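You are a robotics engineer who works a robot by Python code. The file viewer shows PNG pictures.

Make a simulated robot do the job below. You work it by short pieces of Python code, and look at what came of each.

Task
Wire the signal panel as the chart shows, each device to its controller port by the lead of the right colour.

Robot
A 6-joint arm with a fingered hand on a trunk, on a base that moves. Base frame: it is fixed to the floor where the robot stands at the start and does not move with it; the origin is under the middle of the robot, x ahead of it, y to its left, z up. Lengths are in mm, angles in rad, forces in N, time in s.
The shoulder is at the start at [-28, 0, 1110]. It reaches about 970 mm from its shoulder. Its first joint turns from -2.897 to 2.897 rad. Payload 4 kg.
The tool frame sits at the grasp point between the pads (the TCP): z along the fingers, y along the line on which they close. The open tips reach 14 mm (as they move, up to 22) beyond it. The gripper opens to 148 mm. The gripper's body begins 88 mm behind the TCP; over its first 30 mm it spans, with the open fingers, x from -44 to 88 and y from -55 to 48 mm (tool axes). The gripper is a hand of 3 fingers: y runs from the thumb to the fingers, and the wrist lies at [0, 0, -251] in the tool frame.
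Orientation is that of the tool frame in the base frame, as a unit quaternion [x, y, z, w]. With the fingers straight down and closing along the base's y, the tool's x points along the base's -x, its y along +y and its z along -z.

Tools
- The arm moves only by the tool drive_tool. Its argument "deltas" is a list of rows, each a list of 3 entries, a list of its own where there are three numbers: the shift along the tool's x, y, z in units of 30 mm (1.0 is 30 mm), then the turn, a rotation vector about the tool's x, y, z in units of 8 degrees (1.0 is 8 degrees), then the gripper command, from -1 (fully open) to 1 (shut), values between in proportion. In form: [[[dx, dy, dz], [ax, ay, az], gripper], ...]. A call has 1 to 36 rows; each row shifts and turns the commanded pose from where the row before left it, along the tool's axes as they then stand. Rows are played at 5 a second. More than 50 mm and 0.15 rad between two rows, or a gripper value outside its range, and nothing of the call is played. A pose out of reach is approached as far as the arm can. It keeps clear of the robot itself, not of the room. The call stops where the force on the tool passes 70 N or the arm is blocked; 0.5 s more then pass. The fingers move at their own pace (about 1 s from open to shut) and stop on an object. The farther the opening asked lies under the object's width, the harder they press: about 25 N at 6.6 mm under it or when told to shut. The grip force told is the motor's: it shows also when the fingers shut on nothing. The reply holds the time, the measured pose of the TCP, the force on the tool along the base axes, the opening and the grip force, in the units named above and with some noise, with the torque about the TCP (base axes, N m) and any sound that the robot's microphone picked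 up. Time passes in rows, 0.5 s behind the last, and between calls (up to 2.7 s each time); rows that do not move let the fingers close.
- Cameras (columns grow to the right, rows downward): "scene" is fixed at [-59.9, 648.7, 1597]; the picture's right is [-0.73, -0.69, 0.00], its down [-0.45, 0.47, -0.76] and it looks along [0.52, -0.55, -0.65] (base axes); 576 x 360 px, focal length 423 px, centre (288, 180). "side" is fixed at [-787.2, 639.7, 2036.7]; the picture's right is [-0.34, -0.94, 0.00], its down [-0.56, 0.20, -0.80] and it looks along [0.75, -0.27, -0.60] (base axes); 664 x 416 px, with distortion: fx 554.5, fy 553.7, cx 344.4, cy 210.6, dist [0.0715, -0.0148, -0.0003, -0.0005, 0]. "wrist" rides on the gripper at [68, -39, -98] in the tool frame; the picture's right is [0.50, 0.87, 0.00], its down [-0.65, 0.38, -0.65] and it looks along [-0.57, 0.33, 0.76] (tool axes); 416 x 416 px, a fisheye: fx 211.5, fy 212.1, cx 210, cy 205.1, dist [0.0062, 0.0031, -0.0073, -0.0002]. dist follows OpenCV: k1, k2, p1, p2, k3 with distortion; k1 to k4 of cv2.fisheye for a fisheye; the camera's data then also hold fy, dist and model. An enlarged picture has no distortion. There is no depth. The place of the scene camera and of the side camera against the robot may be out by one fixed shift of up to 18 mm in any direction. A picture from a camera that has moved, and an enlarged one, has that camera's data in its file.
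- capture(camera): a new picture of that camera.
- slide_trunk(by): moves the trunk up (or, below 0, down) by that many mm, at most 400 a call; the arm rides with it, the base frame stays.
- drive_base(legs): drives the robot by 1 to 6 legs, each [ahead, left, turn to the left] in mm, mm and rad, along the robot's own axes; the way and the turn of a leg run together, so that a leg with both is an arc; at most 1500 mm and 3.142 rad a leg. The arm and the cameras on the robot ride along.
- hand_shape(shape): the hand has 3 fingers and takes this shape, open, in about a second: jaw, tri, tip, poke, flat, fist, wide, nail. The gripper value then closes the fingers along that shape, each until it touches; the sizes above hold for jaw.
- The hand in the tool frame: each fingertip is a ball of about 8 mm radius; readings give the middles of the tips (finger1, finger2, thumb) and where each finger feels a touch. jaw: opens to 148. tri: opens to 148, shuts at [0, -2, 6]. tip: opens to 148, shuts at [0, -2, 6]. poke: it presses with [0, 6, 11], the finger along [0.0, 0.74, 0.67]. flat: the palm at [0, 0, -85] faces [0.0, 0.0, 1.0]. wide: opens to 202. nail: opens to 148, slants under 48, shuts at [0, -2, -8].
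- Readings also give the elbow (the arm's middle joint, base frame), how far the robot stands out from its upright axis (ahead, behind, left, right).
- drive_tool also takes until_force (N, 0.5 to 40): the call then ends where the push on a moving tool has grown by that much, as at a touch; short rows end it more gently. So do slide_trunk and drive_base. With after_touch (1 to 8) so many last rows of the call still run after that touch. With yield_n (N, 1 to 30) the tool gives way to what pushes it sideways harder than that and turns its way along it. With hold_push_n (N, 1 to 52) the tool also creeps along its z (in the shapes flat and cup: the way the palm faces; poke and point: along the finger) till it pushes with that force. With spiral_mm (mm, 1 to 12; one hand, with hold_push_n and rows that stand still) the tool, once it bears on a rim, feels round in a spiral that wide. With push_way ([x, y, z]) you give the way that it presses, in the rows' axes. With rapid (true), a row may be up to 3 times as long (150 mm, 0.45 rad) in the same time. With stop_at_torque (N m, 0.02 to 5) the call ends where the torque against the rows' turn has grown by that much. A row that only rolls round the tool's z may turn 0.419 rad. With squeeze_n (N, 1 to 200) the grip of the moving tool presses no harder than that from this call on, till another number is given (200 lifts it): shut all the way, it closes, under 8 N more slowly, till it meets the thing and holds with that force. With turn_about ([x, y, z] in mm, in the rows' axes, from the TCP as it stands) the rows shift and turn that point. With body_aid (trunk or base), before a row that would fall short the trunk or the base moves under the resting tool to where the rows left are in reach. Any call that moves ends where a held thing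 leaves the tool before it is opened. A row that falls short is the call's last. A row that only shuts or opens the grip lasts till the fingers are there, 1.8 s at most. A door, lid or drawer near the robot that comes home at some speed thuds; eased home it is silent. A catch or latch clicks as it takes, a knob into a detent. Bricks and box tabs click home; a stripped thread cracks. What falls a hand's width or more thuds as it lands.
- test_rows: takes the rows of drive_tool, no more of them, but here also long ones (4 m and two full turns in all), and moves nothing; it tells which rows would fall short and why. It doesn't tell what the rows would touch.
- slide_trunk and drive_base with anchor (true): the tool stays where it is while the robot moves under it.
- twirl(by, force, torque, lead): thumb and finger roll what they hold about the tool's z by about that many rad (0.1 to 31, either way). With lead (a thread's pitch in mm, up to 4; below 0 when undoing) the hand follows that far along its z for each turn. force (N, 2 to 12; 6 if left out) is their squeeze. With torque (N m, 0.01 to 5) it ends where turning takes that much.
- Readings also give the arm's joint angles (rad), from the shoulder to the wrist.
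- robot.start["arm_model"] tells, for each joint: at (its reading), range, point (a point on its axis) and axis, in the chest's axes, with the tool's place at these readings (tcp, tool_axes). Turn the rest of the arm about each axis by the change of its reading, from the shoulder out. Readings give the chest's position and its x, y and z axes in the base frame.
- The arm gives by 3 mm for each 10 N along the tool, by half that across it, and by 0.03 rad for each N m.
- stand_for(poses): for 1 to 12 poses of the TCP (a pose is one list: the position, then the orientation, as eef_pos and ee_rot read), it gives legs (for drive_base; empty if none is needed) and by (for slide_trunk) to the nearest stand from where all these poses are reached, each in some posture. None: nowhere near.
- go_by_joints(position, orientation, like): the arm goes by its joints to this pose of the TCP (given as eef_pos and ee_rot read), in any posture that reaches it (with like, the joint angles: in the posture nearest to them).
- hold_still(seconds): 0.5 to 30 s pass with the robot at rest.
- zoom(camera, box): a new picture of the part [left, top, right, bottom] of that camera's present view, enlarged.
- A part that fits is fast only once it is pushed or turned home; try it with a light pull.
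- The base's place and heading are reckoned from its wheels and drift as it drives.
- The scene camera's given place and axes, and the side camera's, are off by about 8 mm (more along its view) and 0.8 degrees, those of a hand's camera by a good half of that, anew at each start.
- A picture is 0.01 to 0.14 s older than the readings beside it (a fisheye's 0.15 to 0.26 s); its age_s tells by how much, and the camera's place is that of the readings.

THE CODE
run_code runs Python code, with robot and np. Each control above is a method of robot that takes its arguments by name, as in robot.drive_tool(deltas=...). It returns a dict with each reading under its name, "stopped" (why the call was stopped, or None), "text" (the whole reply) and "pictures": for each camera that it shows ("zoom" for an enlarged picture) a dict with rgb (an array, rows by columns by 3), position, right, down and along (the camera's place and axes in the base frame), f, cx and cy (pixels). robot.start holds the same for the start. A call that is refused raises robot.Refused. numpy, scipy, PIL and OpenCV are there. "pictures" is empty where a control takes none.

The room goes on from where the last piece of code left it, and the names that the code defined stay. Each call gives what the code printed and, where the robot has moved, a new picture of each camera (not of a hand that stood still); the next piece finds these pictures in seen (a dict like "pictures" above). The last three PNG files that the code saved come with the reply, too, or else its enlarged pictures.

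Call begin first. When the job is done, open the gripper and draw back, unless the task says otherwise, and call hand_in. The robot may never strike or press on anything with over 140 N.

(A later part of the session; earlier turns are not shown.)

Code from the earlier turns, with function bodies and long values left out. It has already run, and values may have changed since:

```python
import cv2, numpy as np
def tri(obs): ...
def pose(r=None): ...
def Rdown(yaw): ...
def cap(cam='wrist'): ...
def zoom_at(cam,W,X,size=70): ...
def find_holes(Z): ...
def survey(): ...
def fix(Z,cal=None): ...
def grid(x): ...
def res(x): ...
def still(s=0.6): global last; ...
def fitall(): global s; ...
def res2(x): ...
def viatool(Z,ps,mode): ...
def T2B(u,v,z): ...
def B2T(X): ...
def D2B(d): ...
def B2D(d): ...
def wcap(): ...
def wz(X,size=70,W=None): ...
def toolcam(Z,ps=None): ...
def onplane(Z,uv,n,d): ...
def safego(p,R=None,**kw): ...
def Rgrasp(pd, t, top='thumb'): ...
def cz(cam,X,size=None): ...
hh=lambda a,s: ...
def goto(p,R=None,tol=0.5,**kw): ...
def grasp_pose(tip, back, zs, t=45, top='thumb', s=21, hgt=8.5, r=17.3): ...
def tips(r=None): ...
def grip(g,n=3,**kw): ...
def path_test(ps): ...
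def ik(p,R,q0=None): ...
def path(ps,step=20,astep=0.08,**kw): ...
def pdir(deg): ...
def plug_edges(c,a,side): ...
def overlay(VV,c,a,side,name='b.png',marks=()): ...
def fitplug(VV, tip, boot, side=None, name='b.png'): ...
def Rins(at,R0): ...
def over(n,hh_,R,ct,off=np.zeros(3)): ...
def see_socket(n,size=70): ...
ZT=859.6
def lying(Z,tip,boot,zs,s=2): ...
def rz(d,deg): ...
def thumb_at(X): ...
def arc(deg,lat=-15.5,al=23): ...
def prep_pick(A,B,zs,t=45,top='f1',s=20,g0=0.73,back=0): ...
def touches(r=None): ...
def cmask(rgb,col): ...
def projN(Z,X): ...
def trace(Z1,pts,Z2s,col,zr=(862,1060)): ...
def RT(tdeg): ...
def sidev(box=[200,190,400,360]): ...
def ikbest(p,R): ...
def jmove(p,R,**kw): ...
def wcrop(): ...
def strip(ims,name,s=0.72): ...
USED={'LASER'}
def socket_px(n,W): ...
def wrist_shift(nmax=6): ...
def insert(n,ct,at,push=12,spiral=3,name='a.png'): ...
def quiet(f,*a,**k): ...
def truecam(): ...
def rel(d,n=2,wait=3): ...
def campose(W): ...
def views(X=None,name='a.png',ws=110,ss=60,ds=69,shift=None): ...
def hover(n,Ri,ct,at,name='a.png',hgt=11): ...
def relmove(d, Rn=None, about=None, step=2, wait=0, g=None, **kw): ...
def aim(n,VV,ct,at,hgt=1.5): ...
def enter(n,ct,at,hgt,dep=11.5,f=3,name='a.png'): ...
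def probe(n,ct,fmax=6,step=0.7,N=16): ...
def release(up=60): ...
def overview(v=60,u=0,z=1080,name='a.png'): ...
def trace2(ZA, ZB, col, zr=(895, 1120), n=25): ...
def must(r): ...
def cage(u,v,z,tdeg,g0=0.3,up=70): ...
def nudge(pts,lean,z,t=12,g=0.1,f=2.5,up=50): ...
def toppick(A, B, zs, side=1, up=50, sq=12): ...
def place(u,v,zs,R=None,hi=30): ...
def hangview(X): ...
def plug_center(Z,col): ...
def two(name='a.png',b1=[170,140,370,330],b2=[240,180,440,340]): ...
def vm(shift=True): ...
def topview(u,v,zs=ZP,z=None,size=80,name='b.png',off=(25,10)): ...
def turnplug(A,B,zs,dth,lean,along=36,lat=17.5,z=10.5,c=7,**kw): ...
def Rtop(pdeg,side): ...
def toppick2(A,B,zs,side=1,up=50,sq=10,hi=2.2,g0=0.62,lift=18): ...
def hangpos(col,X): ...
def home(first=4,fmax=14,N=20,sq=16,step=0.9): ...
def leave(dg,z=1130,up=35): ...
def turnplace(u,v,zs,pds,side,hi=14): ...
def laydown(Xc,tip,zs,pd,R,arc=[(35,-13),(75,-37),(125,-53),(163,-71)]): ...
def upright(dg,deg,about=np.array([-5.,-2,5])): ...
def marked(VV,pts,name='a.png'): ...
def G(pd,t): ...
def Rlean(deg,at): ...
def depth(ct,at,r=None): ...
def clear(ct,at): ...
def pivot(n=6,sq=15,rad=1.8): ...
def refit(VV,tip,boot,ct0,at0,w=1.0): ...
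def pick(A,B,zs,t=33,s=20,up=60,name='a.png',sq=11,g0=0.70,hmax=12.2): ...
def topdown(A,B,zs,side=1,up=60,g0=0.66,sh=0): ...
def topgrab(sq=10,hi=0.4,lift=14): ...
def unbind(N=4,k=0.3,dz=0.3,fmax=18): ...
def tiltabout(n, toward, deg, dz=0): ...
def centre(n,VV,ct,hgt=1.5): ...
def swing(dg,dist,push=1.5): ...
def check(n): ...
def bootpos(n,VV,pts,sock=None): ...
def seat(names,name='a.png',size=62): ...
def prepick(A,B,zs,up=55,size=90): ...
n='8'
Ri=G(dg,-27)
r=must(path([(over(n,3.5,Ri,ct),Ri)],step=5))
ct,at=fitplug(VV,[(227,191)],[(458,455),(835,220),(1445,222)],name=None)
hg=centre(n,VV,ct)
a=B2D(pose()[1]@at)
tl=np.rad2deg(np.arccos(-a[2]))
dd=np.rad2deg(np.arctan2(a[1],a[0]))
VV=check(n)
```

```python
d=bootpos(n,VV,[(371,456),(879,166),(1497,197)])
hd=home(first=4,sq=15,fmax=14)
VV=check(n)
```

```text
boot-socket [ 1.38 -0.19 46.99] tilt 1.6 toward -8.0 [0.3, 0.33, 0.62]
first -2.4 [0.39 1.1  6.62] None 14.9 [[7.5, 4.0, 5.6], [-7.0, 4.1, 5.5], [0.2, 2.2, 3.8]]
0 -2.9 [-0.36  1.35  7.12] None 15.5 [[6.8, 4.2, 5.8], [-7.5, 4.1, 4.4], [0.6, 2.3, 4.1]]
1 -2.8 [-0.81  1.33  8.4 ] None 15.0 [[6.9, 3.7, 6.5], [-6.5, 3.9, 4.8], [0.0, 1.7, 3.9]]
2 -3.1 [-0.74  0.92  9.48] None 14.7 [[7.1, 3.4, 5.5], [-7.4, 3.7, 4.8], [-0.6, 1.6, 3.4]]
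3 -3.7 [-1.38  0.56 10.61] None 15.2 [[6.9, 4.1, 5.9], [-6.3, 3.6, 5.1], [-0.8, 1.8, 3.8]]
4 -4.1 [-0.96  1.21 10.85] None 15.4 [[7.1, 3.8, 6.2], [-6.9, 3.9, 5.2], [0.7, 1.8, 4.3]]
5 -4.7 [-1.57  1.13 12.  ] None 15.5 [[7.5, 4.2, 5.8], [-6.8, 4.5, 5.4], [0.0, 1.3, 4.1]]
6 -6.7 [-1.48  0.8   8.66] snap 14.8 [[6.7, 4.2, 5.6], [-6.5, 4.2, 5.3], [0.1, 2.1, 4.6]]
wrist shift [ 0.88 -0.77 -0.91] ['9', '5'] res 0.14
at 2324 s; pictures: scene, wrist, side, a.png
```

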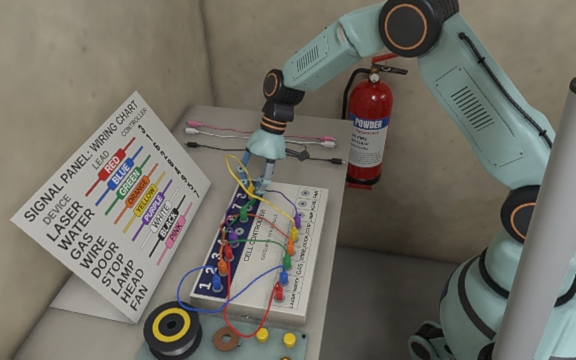

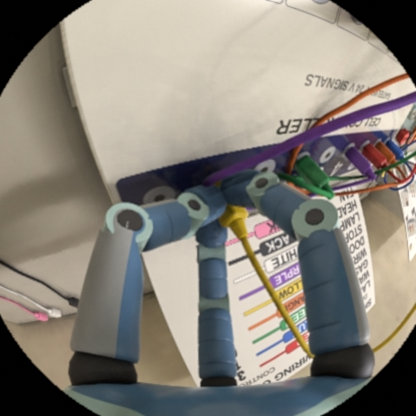

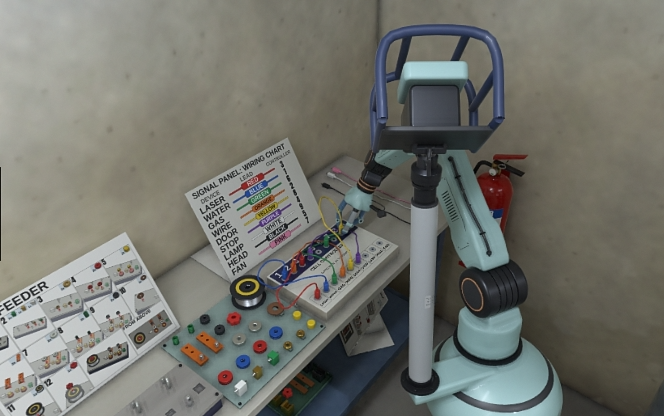

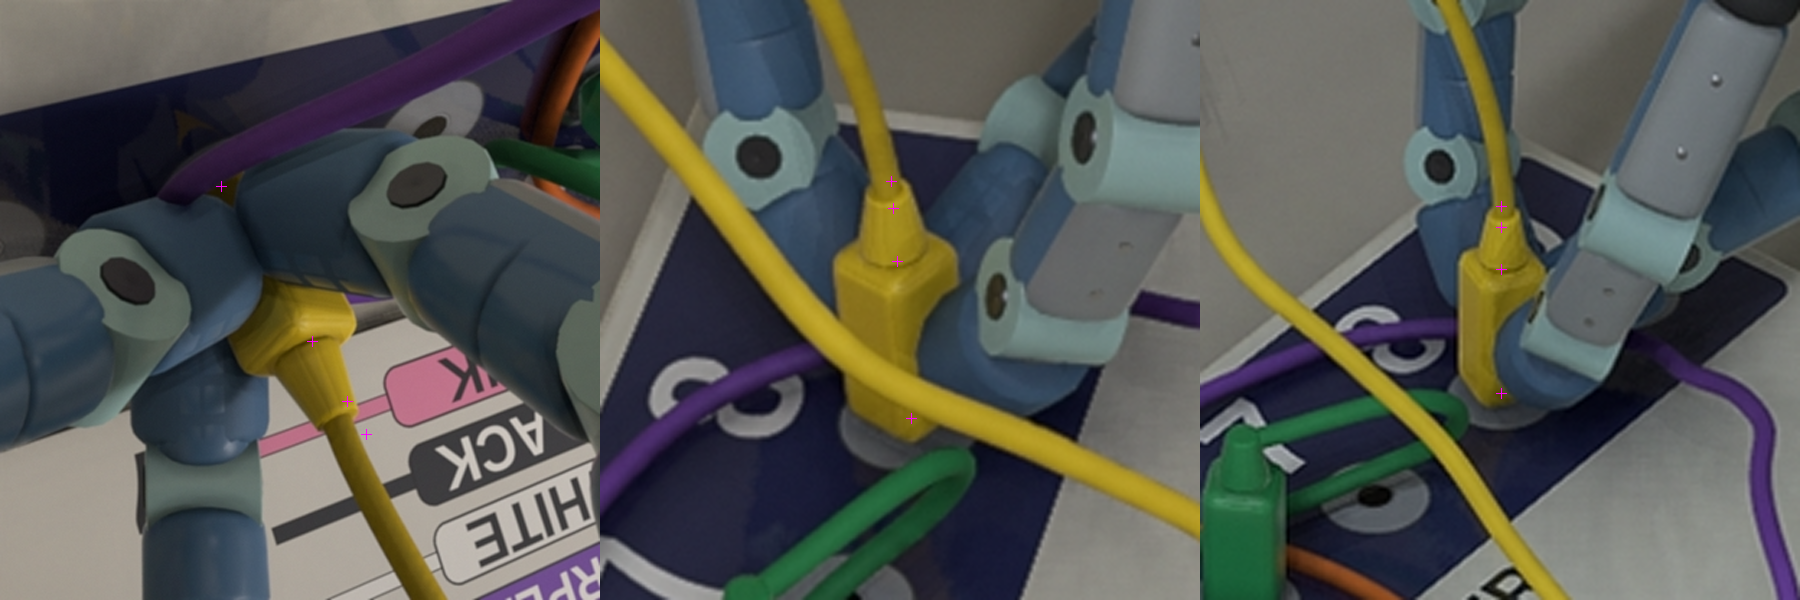

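```python
USED.add('8'); r=leave(-118,z=1150)
Z,D=overview(v=-70,u=0,z=1150)
seat(['8','DOOR','WIRE','STOP','6','4'],'b.png')
```

```text
eased [-1.06, 0.91, 5.36] None
0.1 [[17.0, 9.5, 5.1], [-17.3, 9.3, 6.3], [0.1, -18.1, 4.9]] None [-0.18, 1.21, 1.98] None
None None
None None
None None
at 2344 s; pictures: scene, wrist, side, a.png, b.png
```

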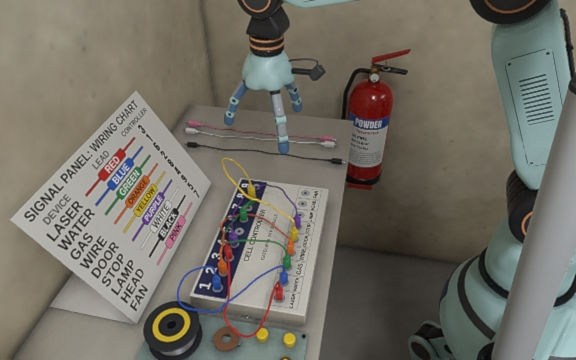

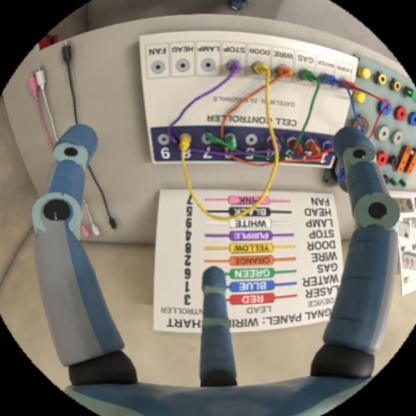

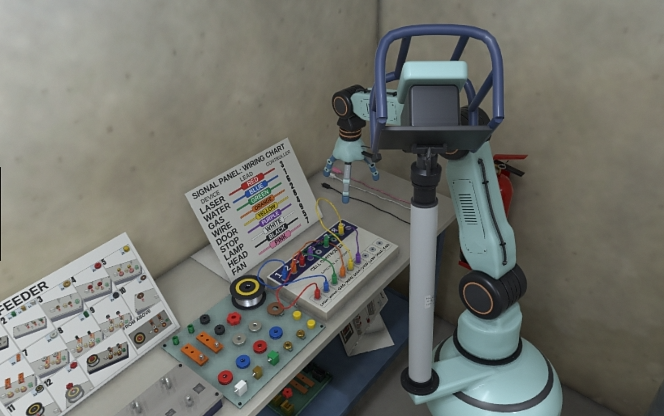

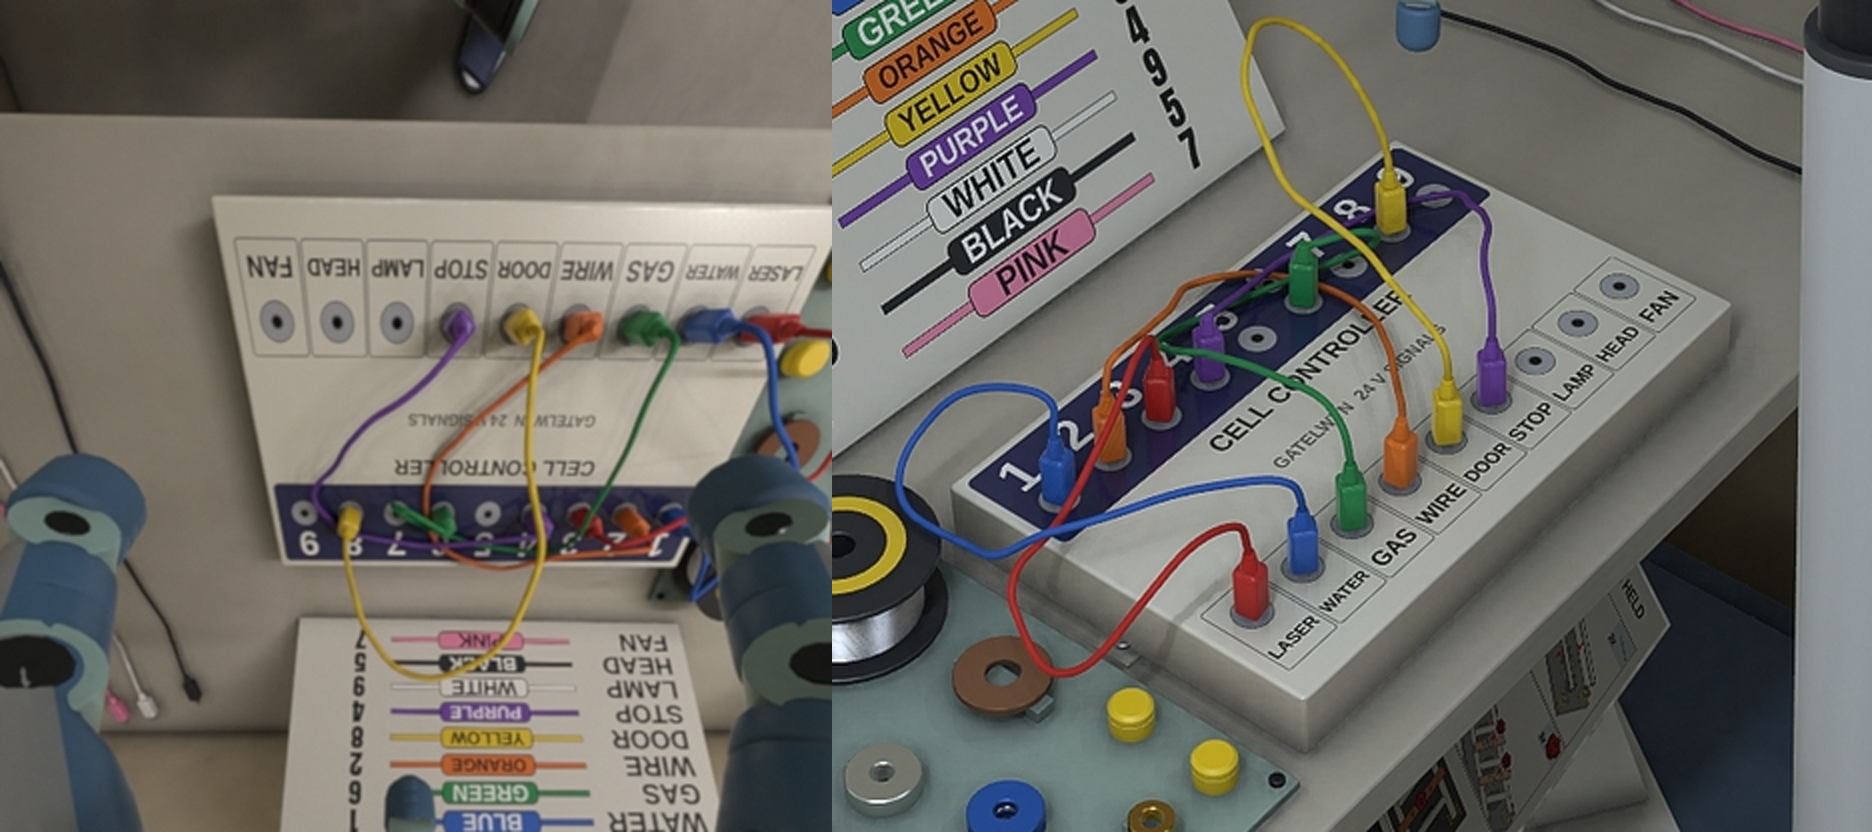

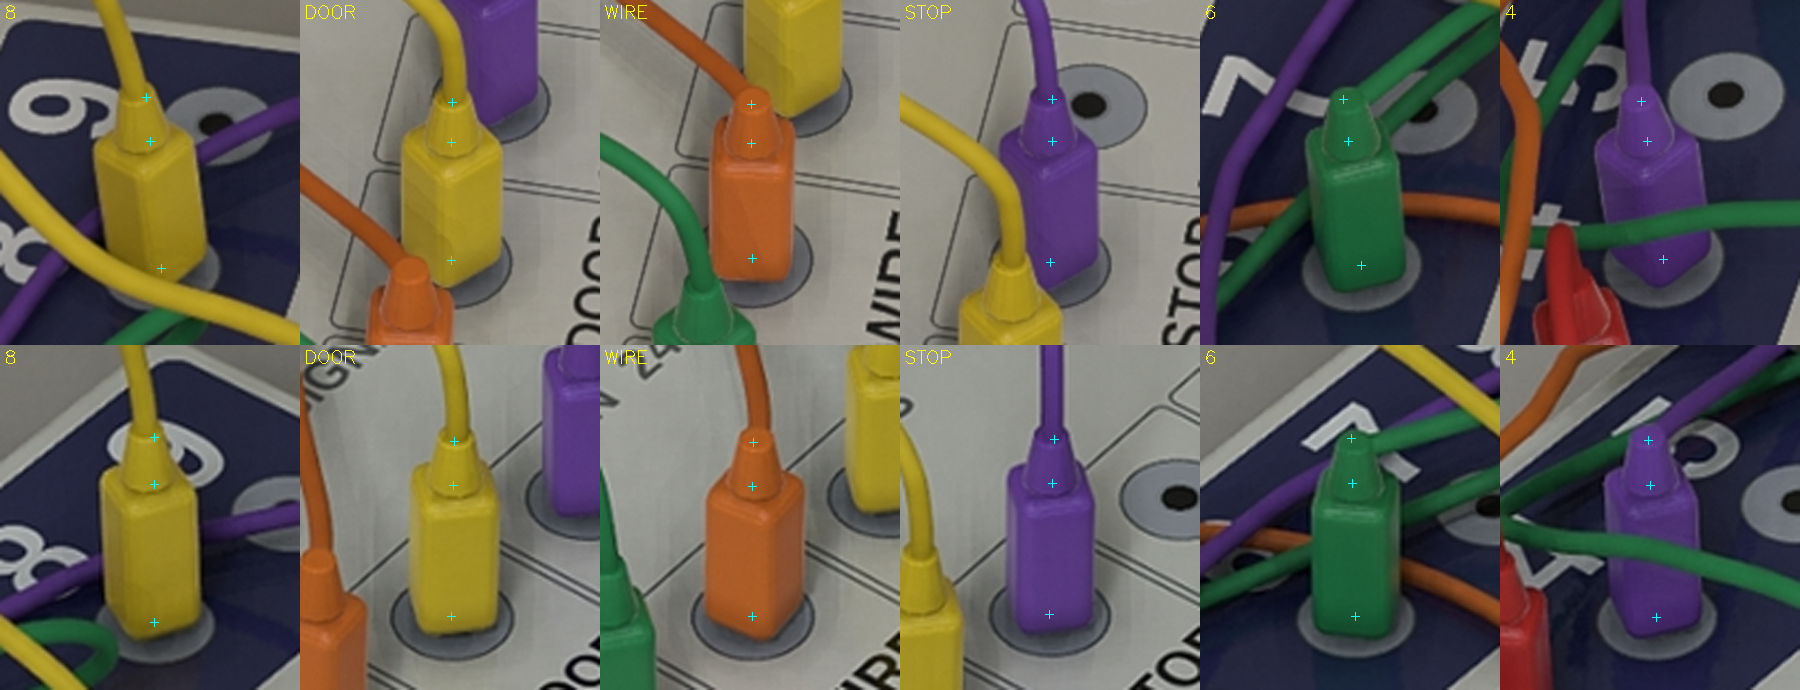

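```python
Z=topview(-123,-333,ZT,size=80)
```

```text
at 2349 s; pictures: scene, wrist, side, b.png
```

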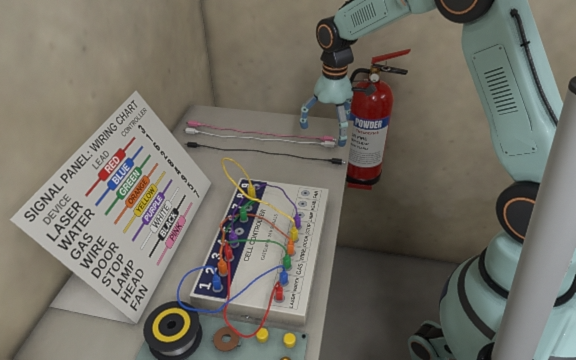

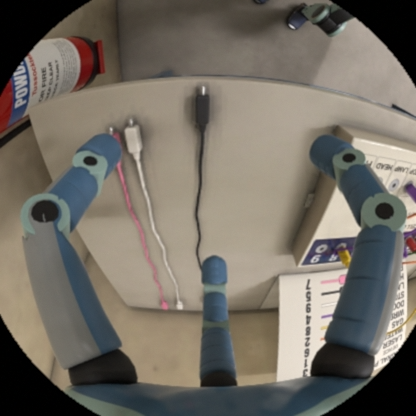

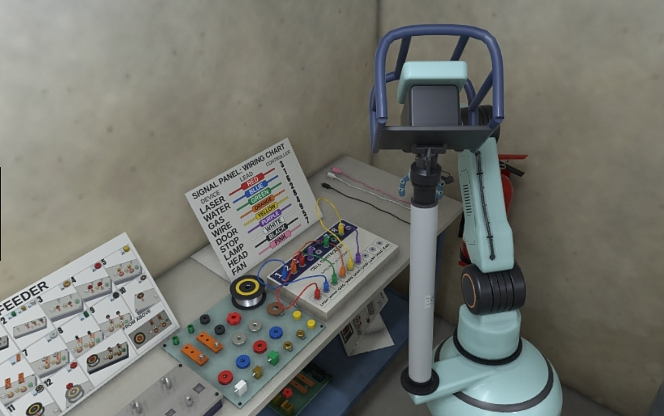

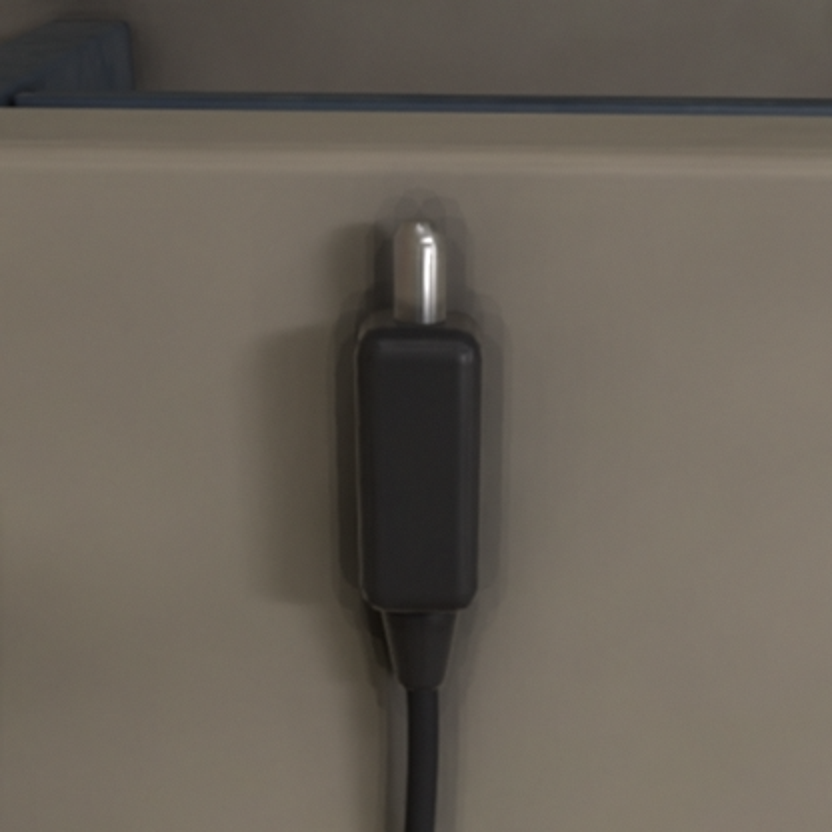

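```python
A,B=lying(Z,(420,221),(421,687),ZT)
TOP='f1'
pick(A,B,ZT,t=33,s=20.3,sq=11,up=60)
```

```text
tip [-147.3  -333.44  866.4 ] boot [ -97.57 -334.09  866.4 ] len 49.7 dir 179.3
ik [ 0.05  0.85  0.    1.27 -0.31  1.38 -2.56] 0.0
STOPPED: stopped in row 11: the force on the tool changed by as much as was asked; the commanded pose now lies on the row's line, as far along as the tool got
down [25.13 10.89 10.3 ] [None, None, array([-116.8, -348.8,  859.7])] [-0.9, -0.7, -0.5]
pinch 3.0 [np.float64(14.5), np.float64(11.4), np.float64(12.3)]
held 7.2 [[9.3, 5.4, 5.6], [-11.9, 8.2, 5.6], [-0.8, -13.8, 4.9]] [[6.7, 6.1, 13.8], [-10.4, 4.7, 6.2], [-2.3, -9.4, 5.0]]
at 2364 s; pictures: scene, wrist, side, a.png
```

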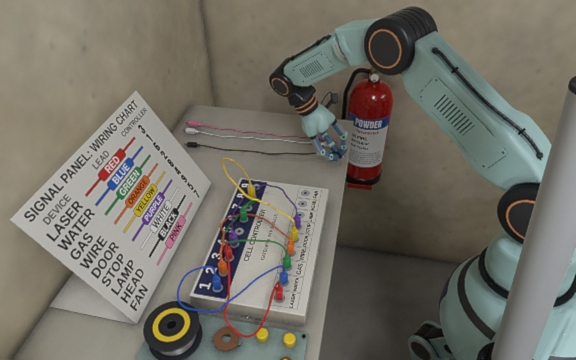

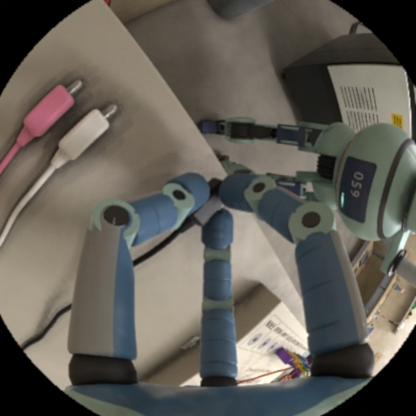

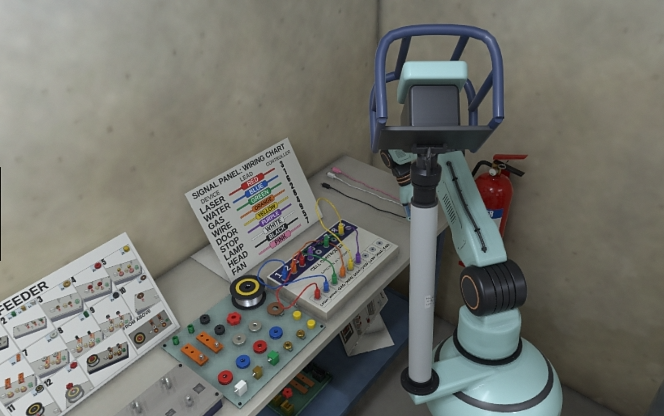

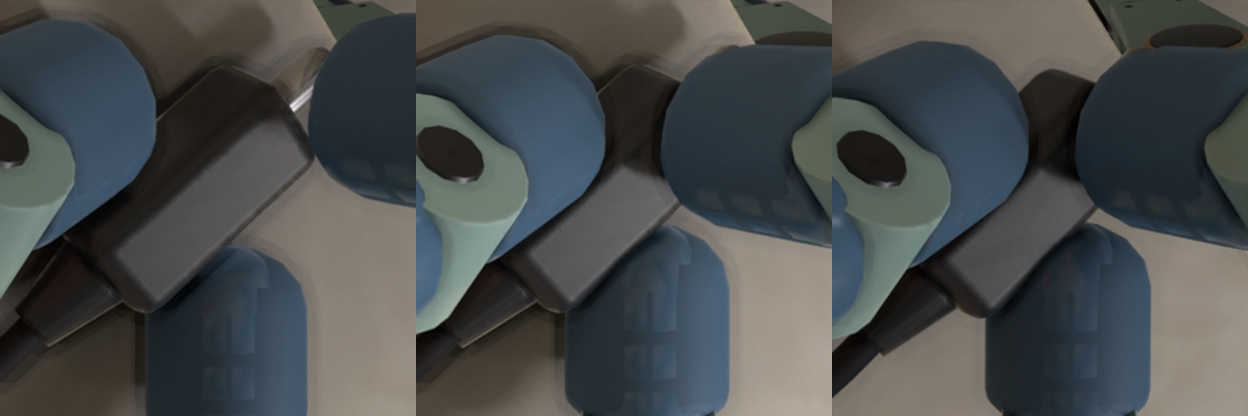

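```python
r=grip(1.0,5,squeeze_n=11)
ps=[(T2B(-95,-325,950),G(178,20)),(T2B(-40,-305,1080),G(168,3)),(T2B(0,-285,1195),G(152,-10)),(T2B(40,-270,1228),G(142,-15)),(T2B(45,-262,1255),G(132,-17)),(T2B(20,-260,1280),G(120,-16)),(T2B(-35,-265,1282),G(108,-12))]
print(path_test(ps))
r=must(path(ps[:3],step=10,astep=0.06)); print(r['grasp_force'],r.get('touch'),r.get('heard'),r['wrist_force'])
r=must(path(ps[3:],step=5,astep=0.05)); print(r['grasp_force'],r.get('touch'),r.get('heard'),r['wrist_force'])
still(15)
X=T2B(-13,-330,915); o=hangview(X)
```

```text
1.0 w 12.0 F 7.9 tips [[9.3, 5.8, 5.9], [-11.9, 8.2, 5.6], [0.2, -13.3, 5.3]] touch [[7.0, 5.3, 14.1], [-9.7, 4.4, 6.0], [-2.0, -9.6, 4.3]] wf [0.12, 0.24, 0.04]
every row is in reach
fingertips at the last pose, as now bent (base frame): [[509.0, 11.0, 1274.0], [530.0, 10.0, 1277.0], [515.0, -9.0, 1278.0]]
10.4 [[7.2, 4.2, 14.1], [-9.5, 4.0, 5.8], [-2.6, -8.3, 5.0]] None [-0.2, -0.2, -0.8]
11.4 [[5.6, 5.2, 14.0], [-9.6, 4.0, 5.0], [-3.5, -7.8, 5.5]] None [0.3, -0.2, -0.1]
at 2396 s; pictures: scene, wrist, side, a.png
```

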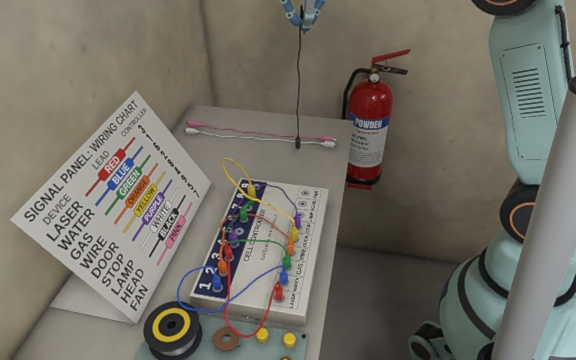

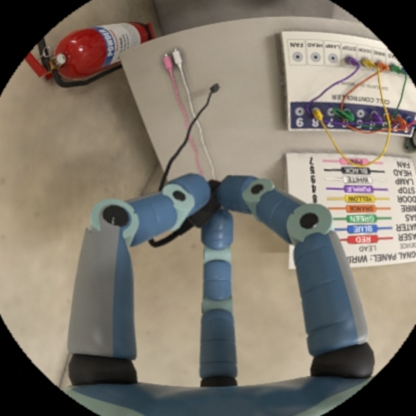

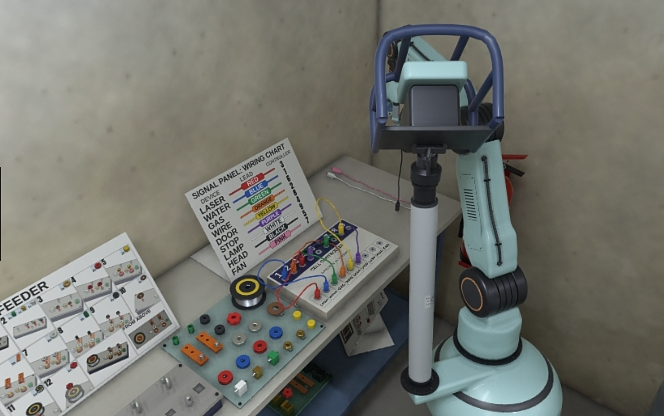

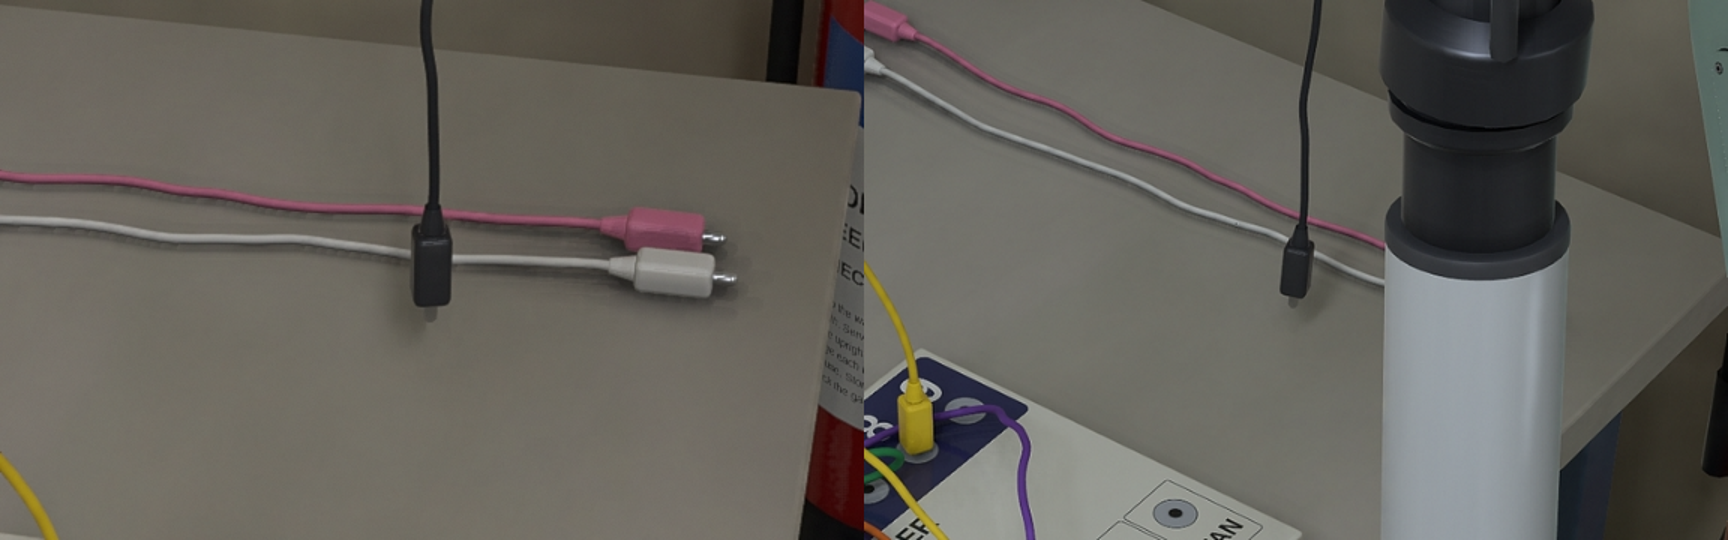

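```python
k=o[1]['rgb'].shape[0]/360
Xc,res=tri([(o[0],np.array([432,264])/1.5),(o[1],np.array([1297-864,268])/1.5*k)]); print(B2T(Xc),res)
R=pose()[1]
laydown(Xc,(15,-335),ZT,88,R)
ps=[(T2B(5,-55,1110),G(114,-7)),(T2B(12,-25,1060),G(118,-2)),(T2B(15,-25,1025),G(120,0))]
r=must(path(ps,step=7,astep=0.06,until_force=4)); print(r['grasp_force'],r.get('touch'),r.get('heard'))
two('a.png',b1=[150,60,400,300],b2=[250,110,470,320])
```

```text
[ -12.13 -331.75  916.42] [0.24, 0.24]
[  -2.34 -104.62 1181.8 ] 11.0 None
10.9 [[6.3, 4.8, 13.3], [-9.5, 3.2, 4.7], [-3.2, -8.7, 5.3]] None
at 2413 s; pictures: scene, wrist, side, a.png
```

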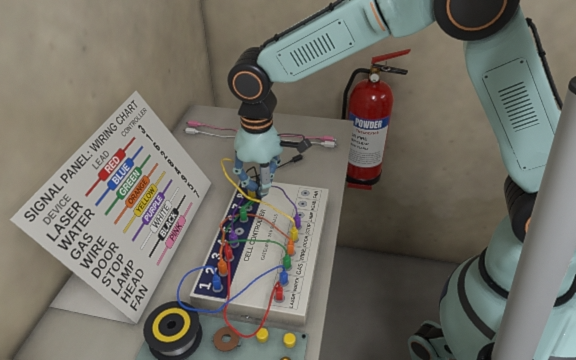

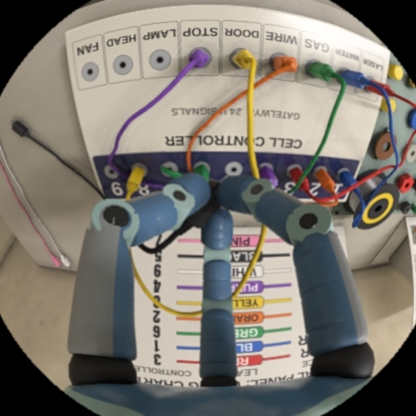

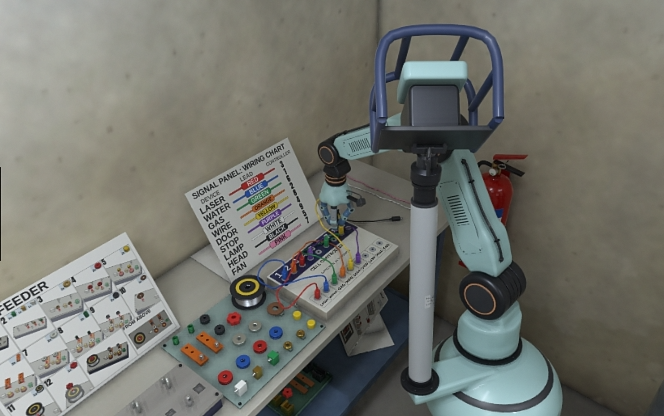

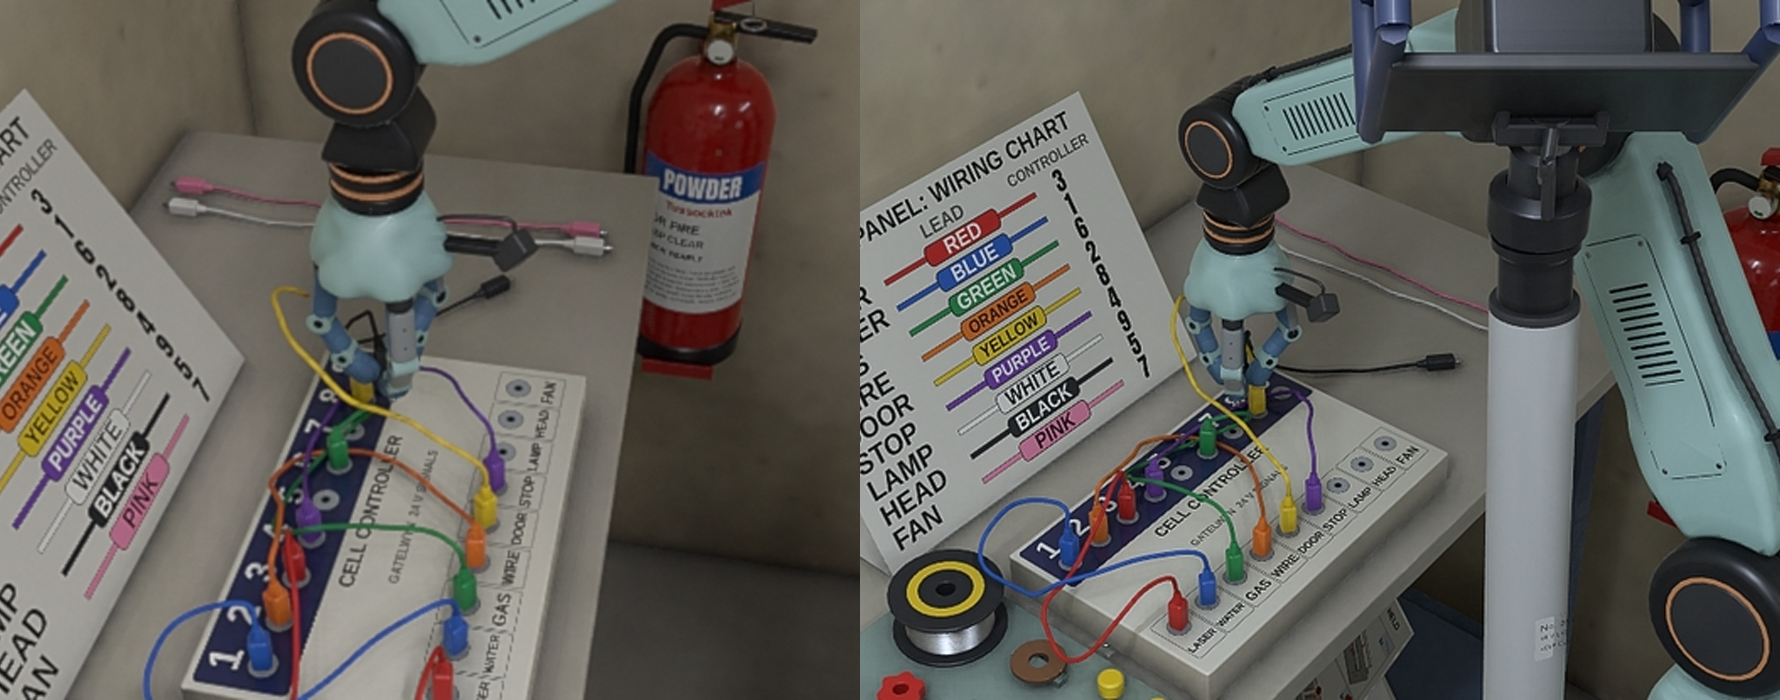

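```python
pivot(5,14,rad=3.0)
VV=vm()
```

```text
1.0 w 11.5 F 12.5 tips [[2.1, 0.9, 2.2], [-11.6, 7.6, 6.7], [-0.1, -13.5, 5.3]] touch [[-1.2, 1.2, 10.0], [-9.8, 2.2, 6.4], [-2.7, -9.0, 5.4]] wf [-0.09, -0.11, -0.19]
wrist shift [ 0.31 -0.35  0.56] ['LAMP', 'HEAD', '5', '9'] res 0.15
marks [[[220, 179], [475, 469]], [[969, 363], [770, 297]], [[1562, 368], [1385, 260]]]
at 2416 s; pictures: scene, wrist, side, b.png, a.png
```

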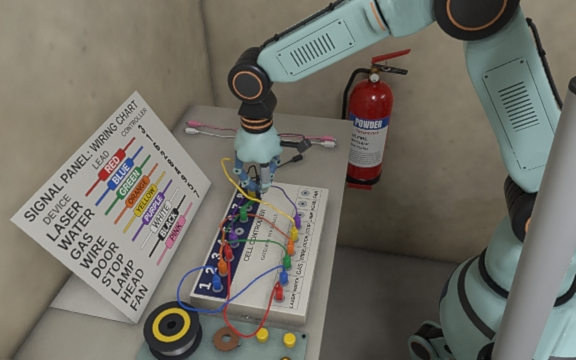

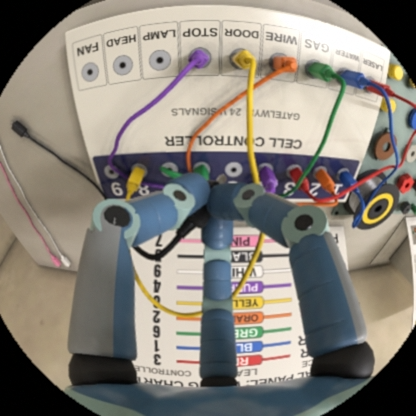

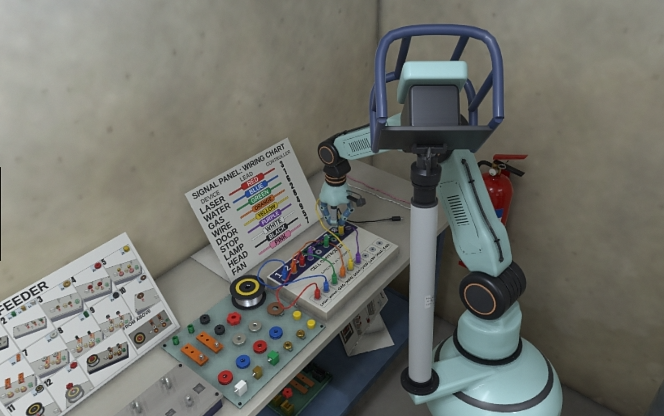

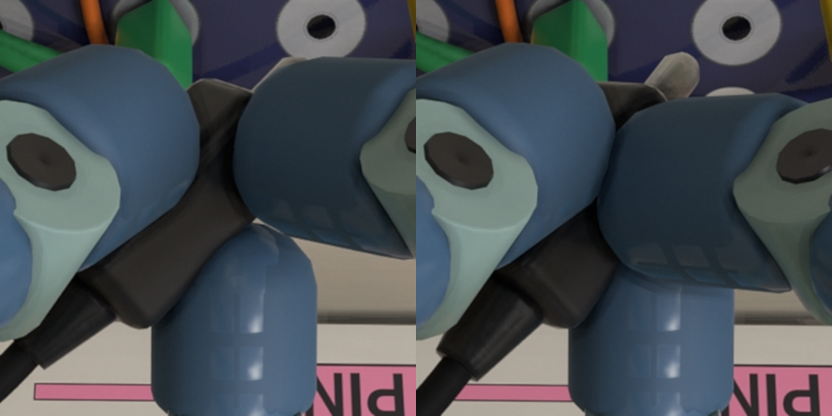

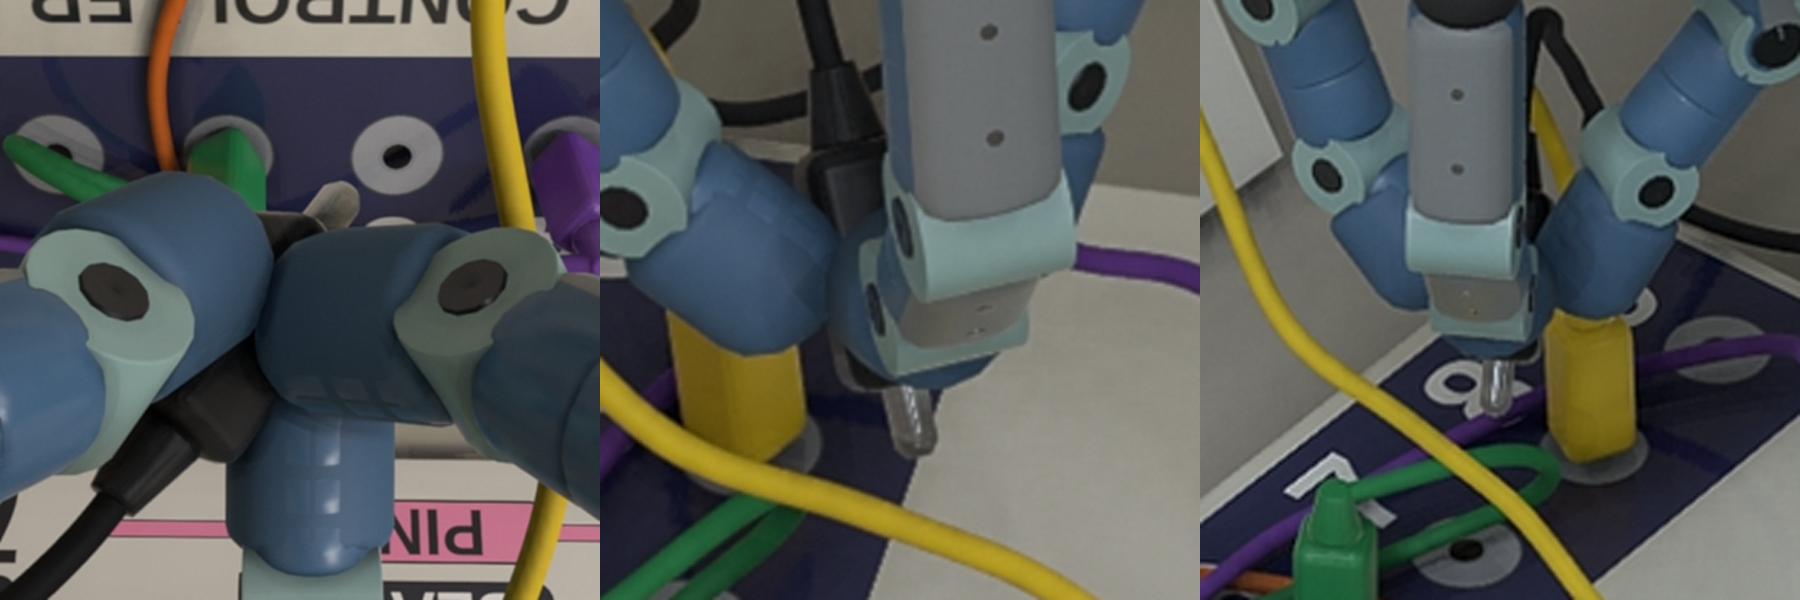

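```python
ct,at=fitplug(VV,[(340,197),(915,437),(1496,400)],[(113,500),(832,70)],name=None); clear(ct,at)
n='5'; dg=133; Ri=G(dg,-25); print(B2D(Ri@at))
ps=[(over(n,60,G(128,-15),ct,D2B([-30,-18,0])),G(128,-15)),(over(n,42,Ri,ct,D2B([-12,-6,0])),Ri),(over(n,20,Ri,ct,D2B([-6,0,0])),Ri)]
print(path_test(ps))
r=must(path(ps,step=5,astep=0.05,until_force=3)); print(r['grasp_force'],r.get('touch'))
two('b.png',b1=[170,140,330,290],b2=[260,170,410,310])
VV=hover(n,Ri,ct,at,hgt=9)
```

```text
tip(tool) [ 4.93  3.46 27.8 ] axis(tool) [0.56 0.31 0.77] alpha 40.1 | tip(table) [  9.98 -20.12 997.  ] axis [-0.33  0.55 -0.77] res 0.75
top ball height 14.5 joint 4.8
[-0.19  0.18 -0.97]
every row is in reach
fingertips at the last pose, as now bent (base frame): [[444.0, 280.0, 947.0], [456.0, 290.0, 947.0], [450.0, 267.0, 948.0]]
13.9 [[-3.4, 0.6, 8.9], [-9.9, 3.8, 6.5], [-2.1, -9.2, 4.8]]
wrist shift [ 0.82 -0.91  0.84] ['5'] res 0.01
grip 13.3 [[-2.7, 1.2, 8.5], [-8.6, 4.4, 6.2], [-1.6, -9.2, 4.7]] tip-socket [-2.02 -1.22 12.74] axis [-0.19  0.18 -0.96]
marks [[[336, 208], [130, 482]], [[905, 395], [825, 88]], [[1500, 374], [1486, 133]]]
at 2422 s; pictures: scene, wrist, side, b.png, a.png
```

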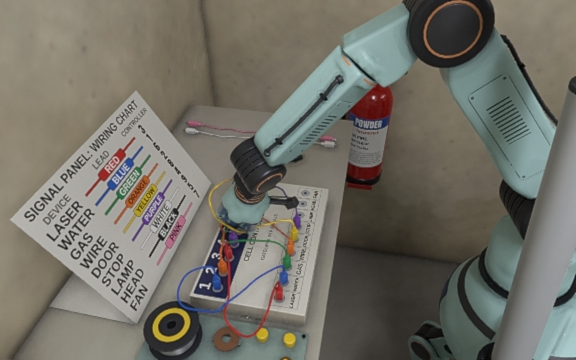

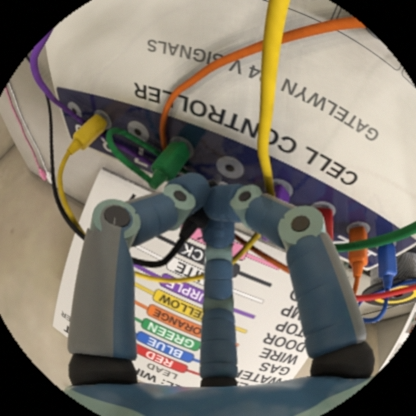

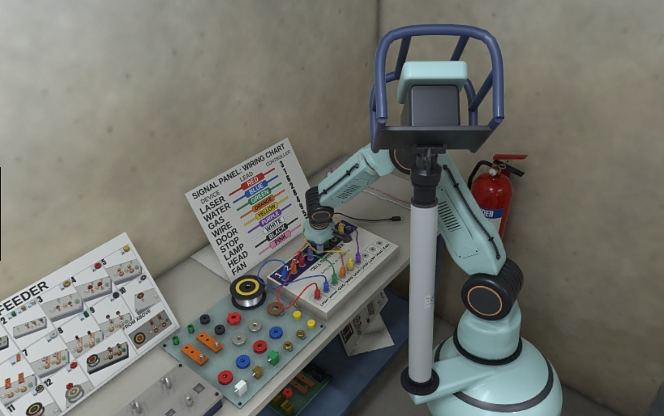

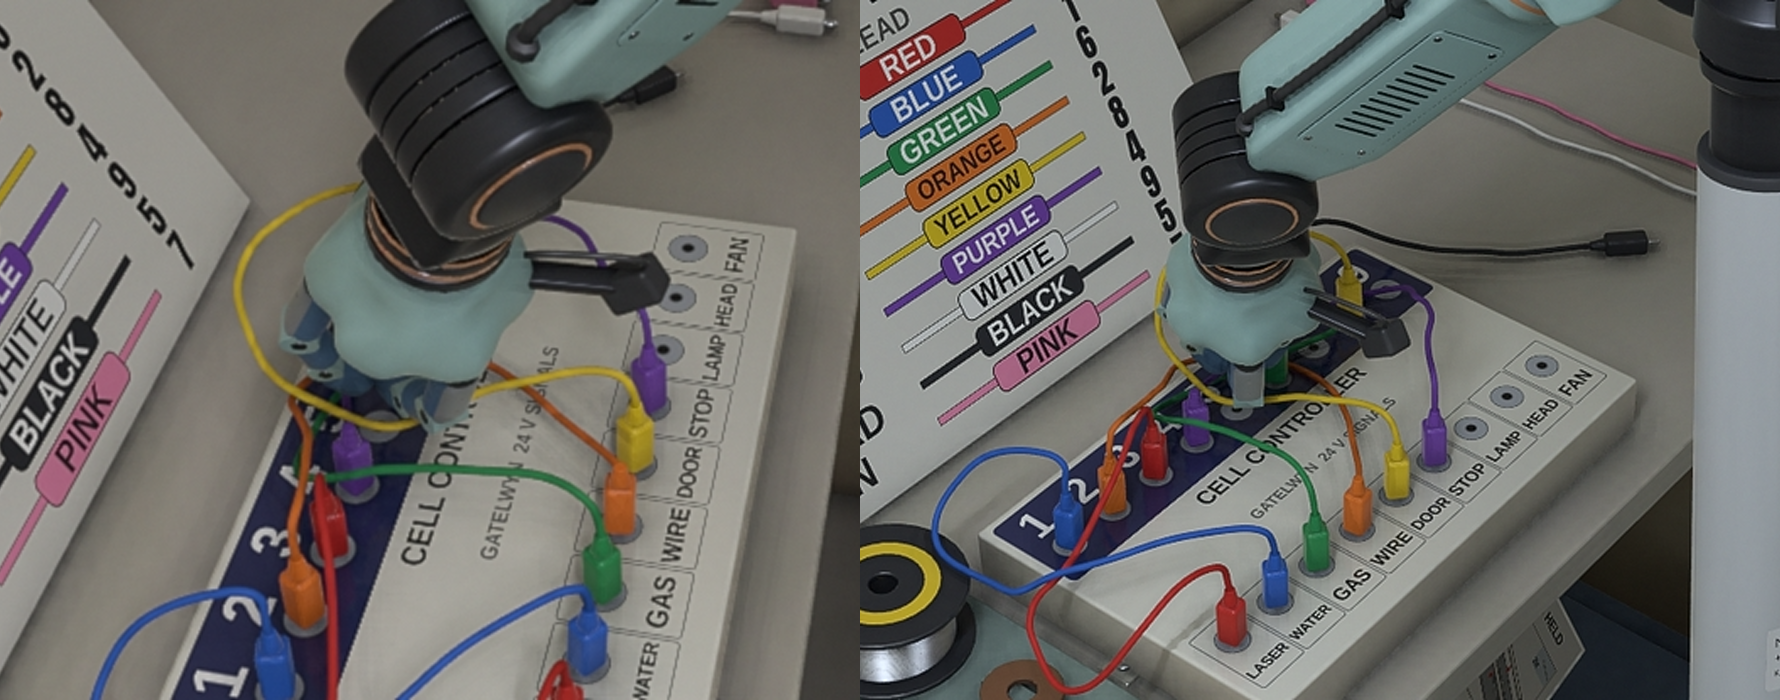

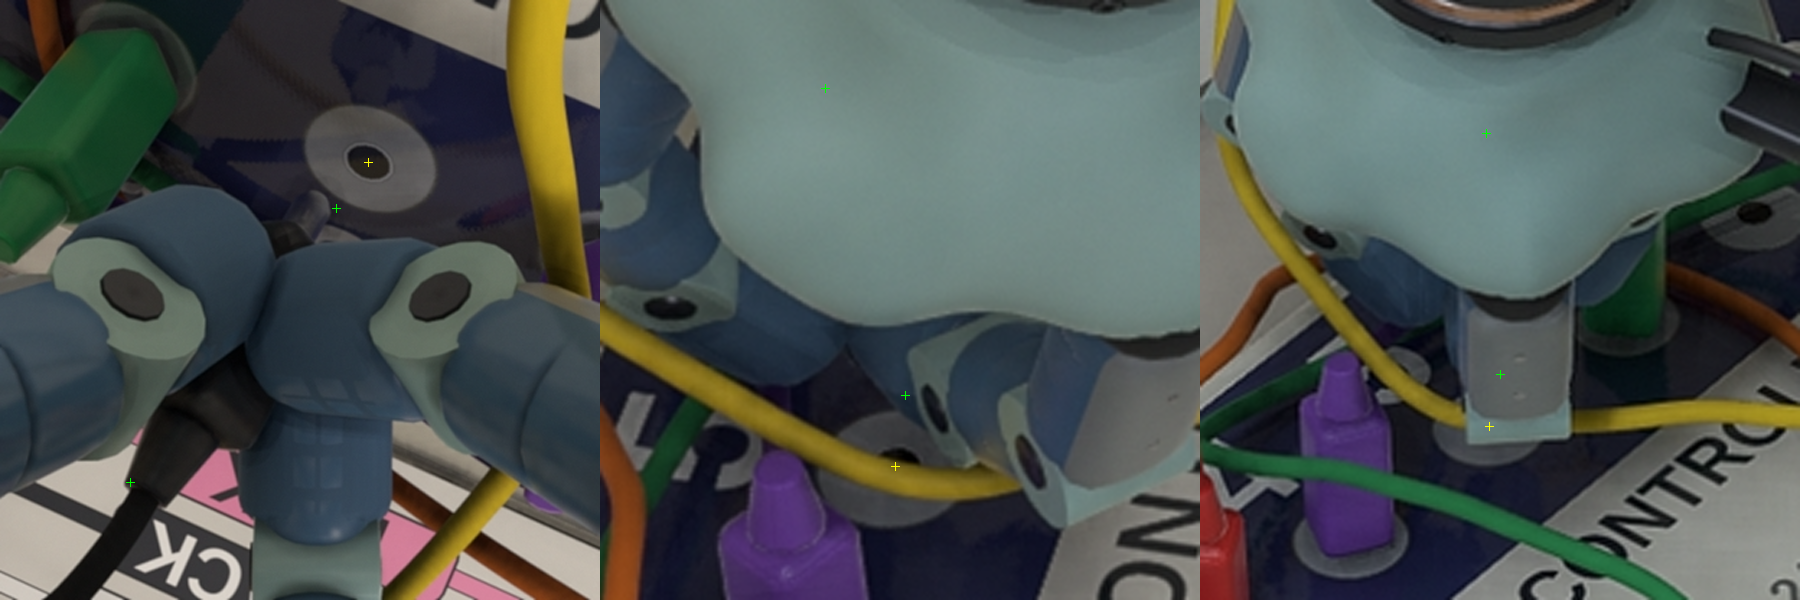

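```python
ct,at=refit(VV,[(315,206)],[(147,492)],ct,at)
hg=centre(n,VV,ct)
VV=enter(n,ct,at,hg,dep=6,f=2.5,name='b.png')
a=B2D(pose()[1]@at); tl=np.rad2deg(np.arccos(-a[2])); dd=np.rad2deg(np.arctan2(a[1],a[0])); print(tl,dd)
```

```text
tip(tool) [ 2.89  1.39 29.48] axis [0.49 0.23 0.84] alpha 32.6 | tip(table) [ 62.5   -4.07 911.78] axis [-0.13  0.07 -0.99] res 0.0
wrist shift [ 1.63  0.48 -0.05] ['5', '9'] res 0.46
tip-socket [ 0.78 -0.2   3.02]
STOPPED: stopped in row 8: the force on the tool changed by as much as was asked; the commanded pose now lies on the row's line, as far along as the tool got
wrist shift [0. 0. 0.] [] res None
tip-socket [ 0.2  -1.27  2.66] force [-0.79 -0.05  0.55] None None 13.7 [[-2.6, 1.0, 8.7], [-8.7, 4.0, 6.2], [-1.8, -9.6, 5.0]]
8.127175618752203 151.2753327928979
at 2427 s; pictures: scene, wrist, side, b.png
```

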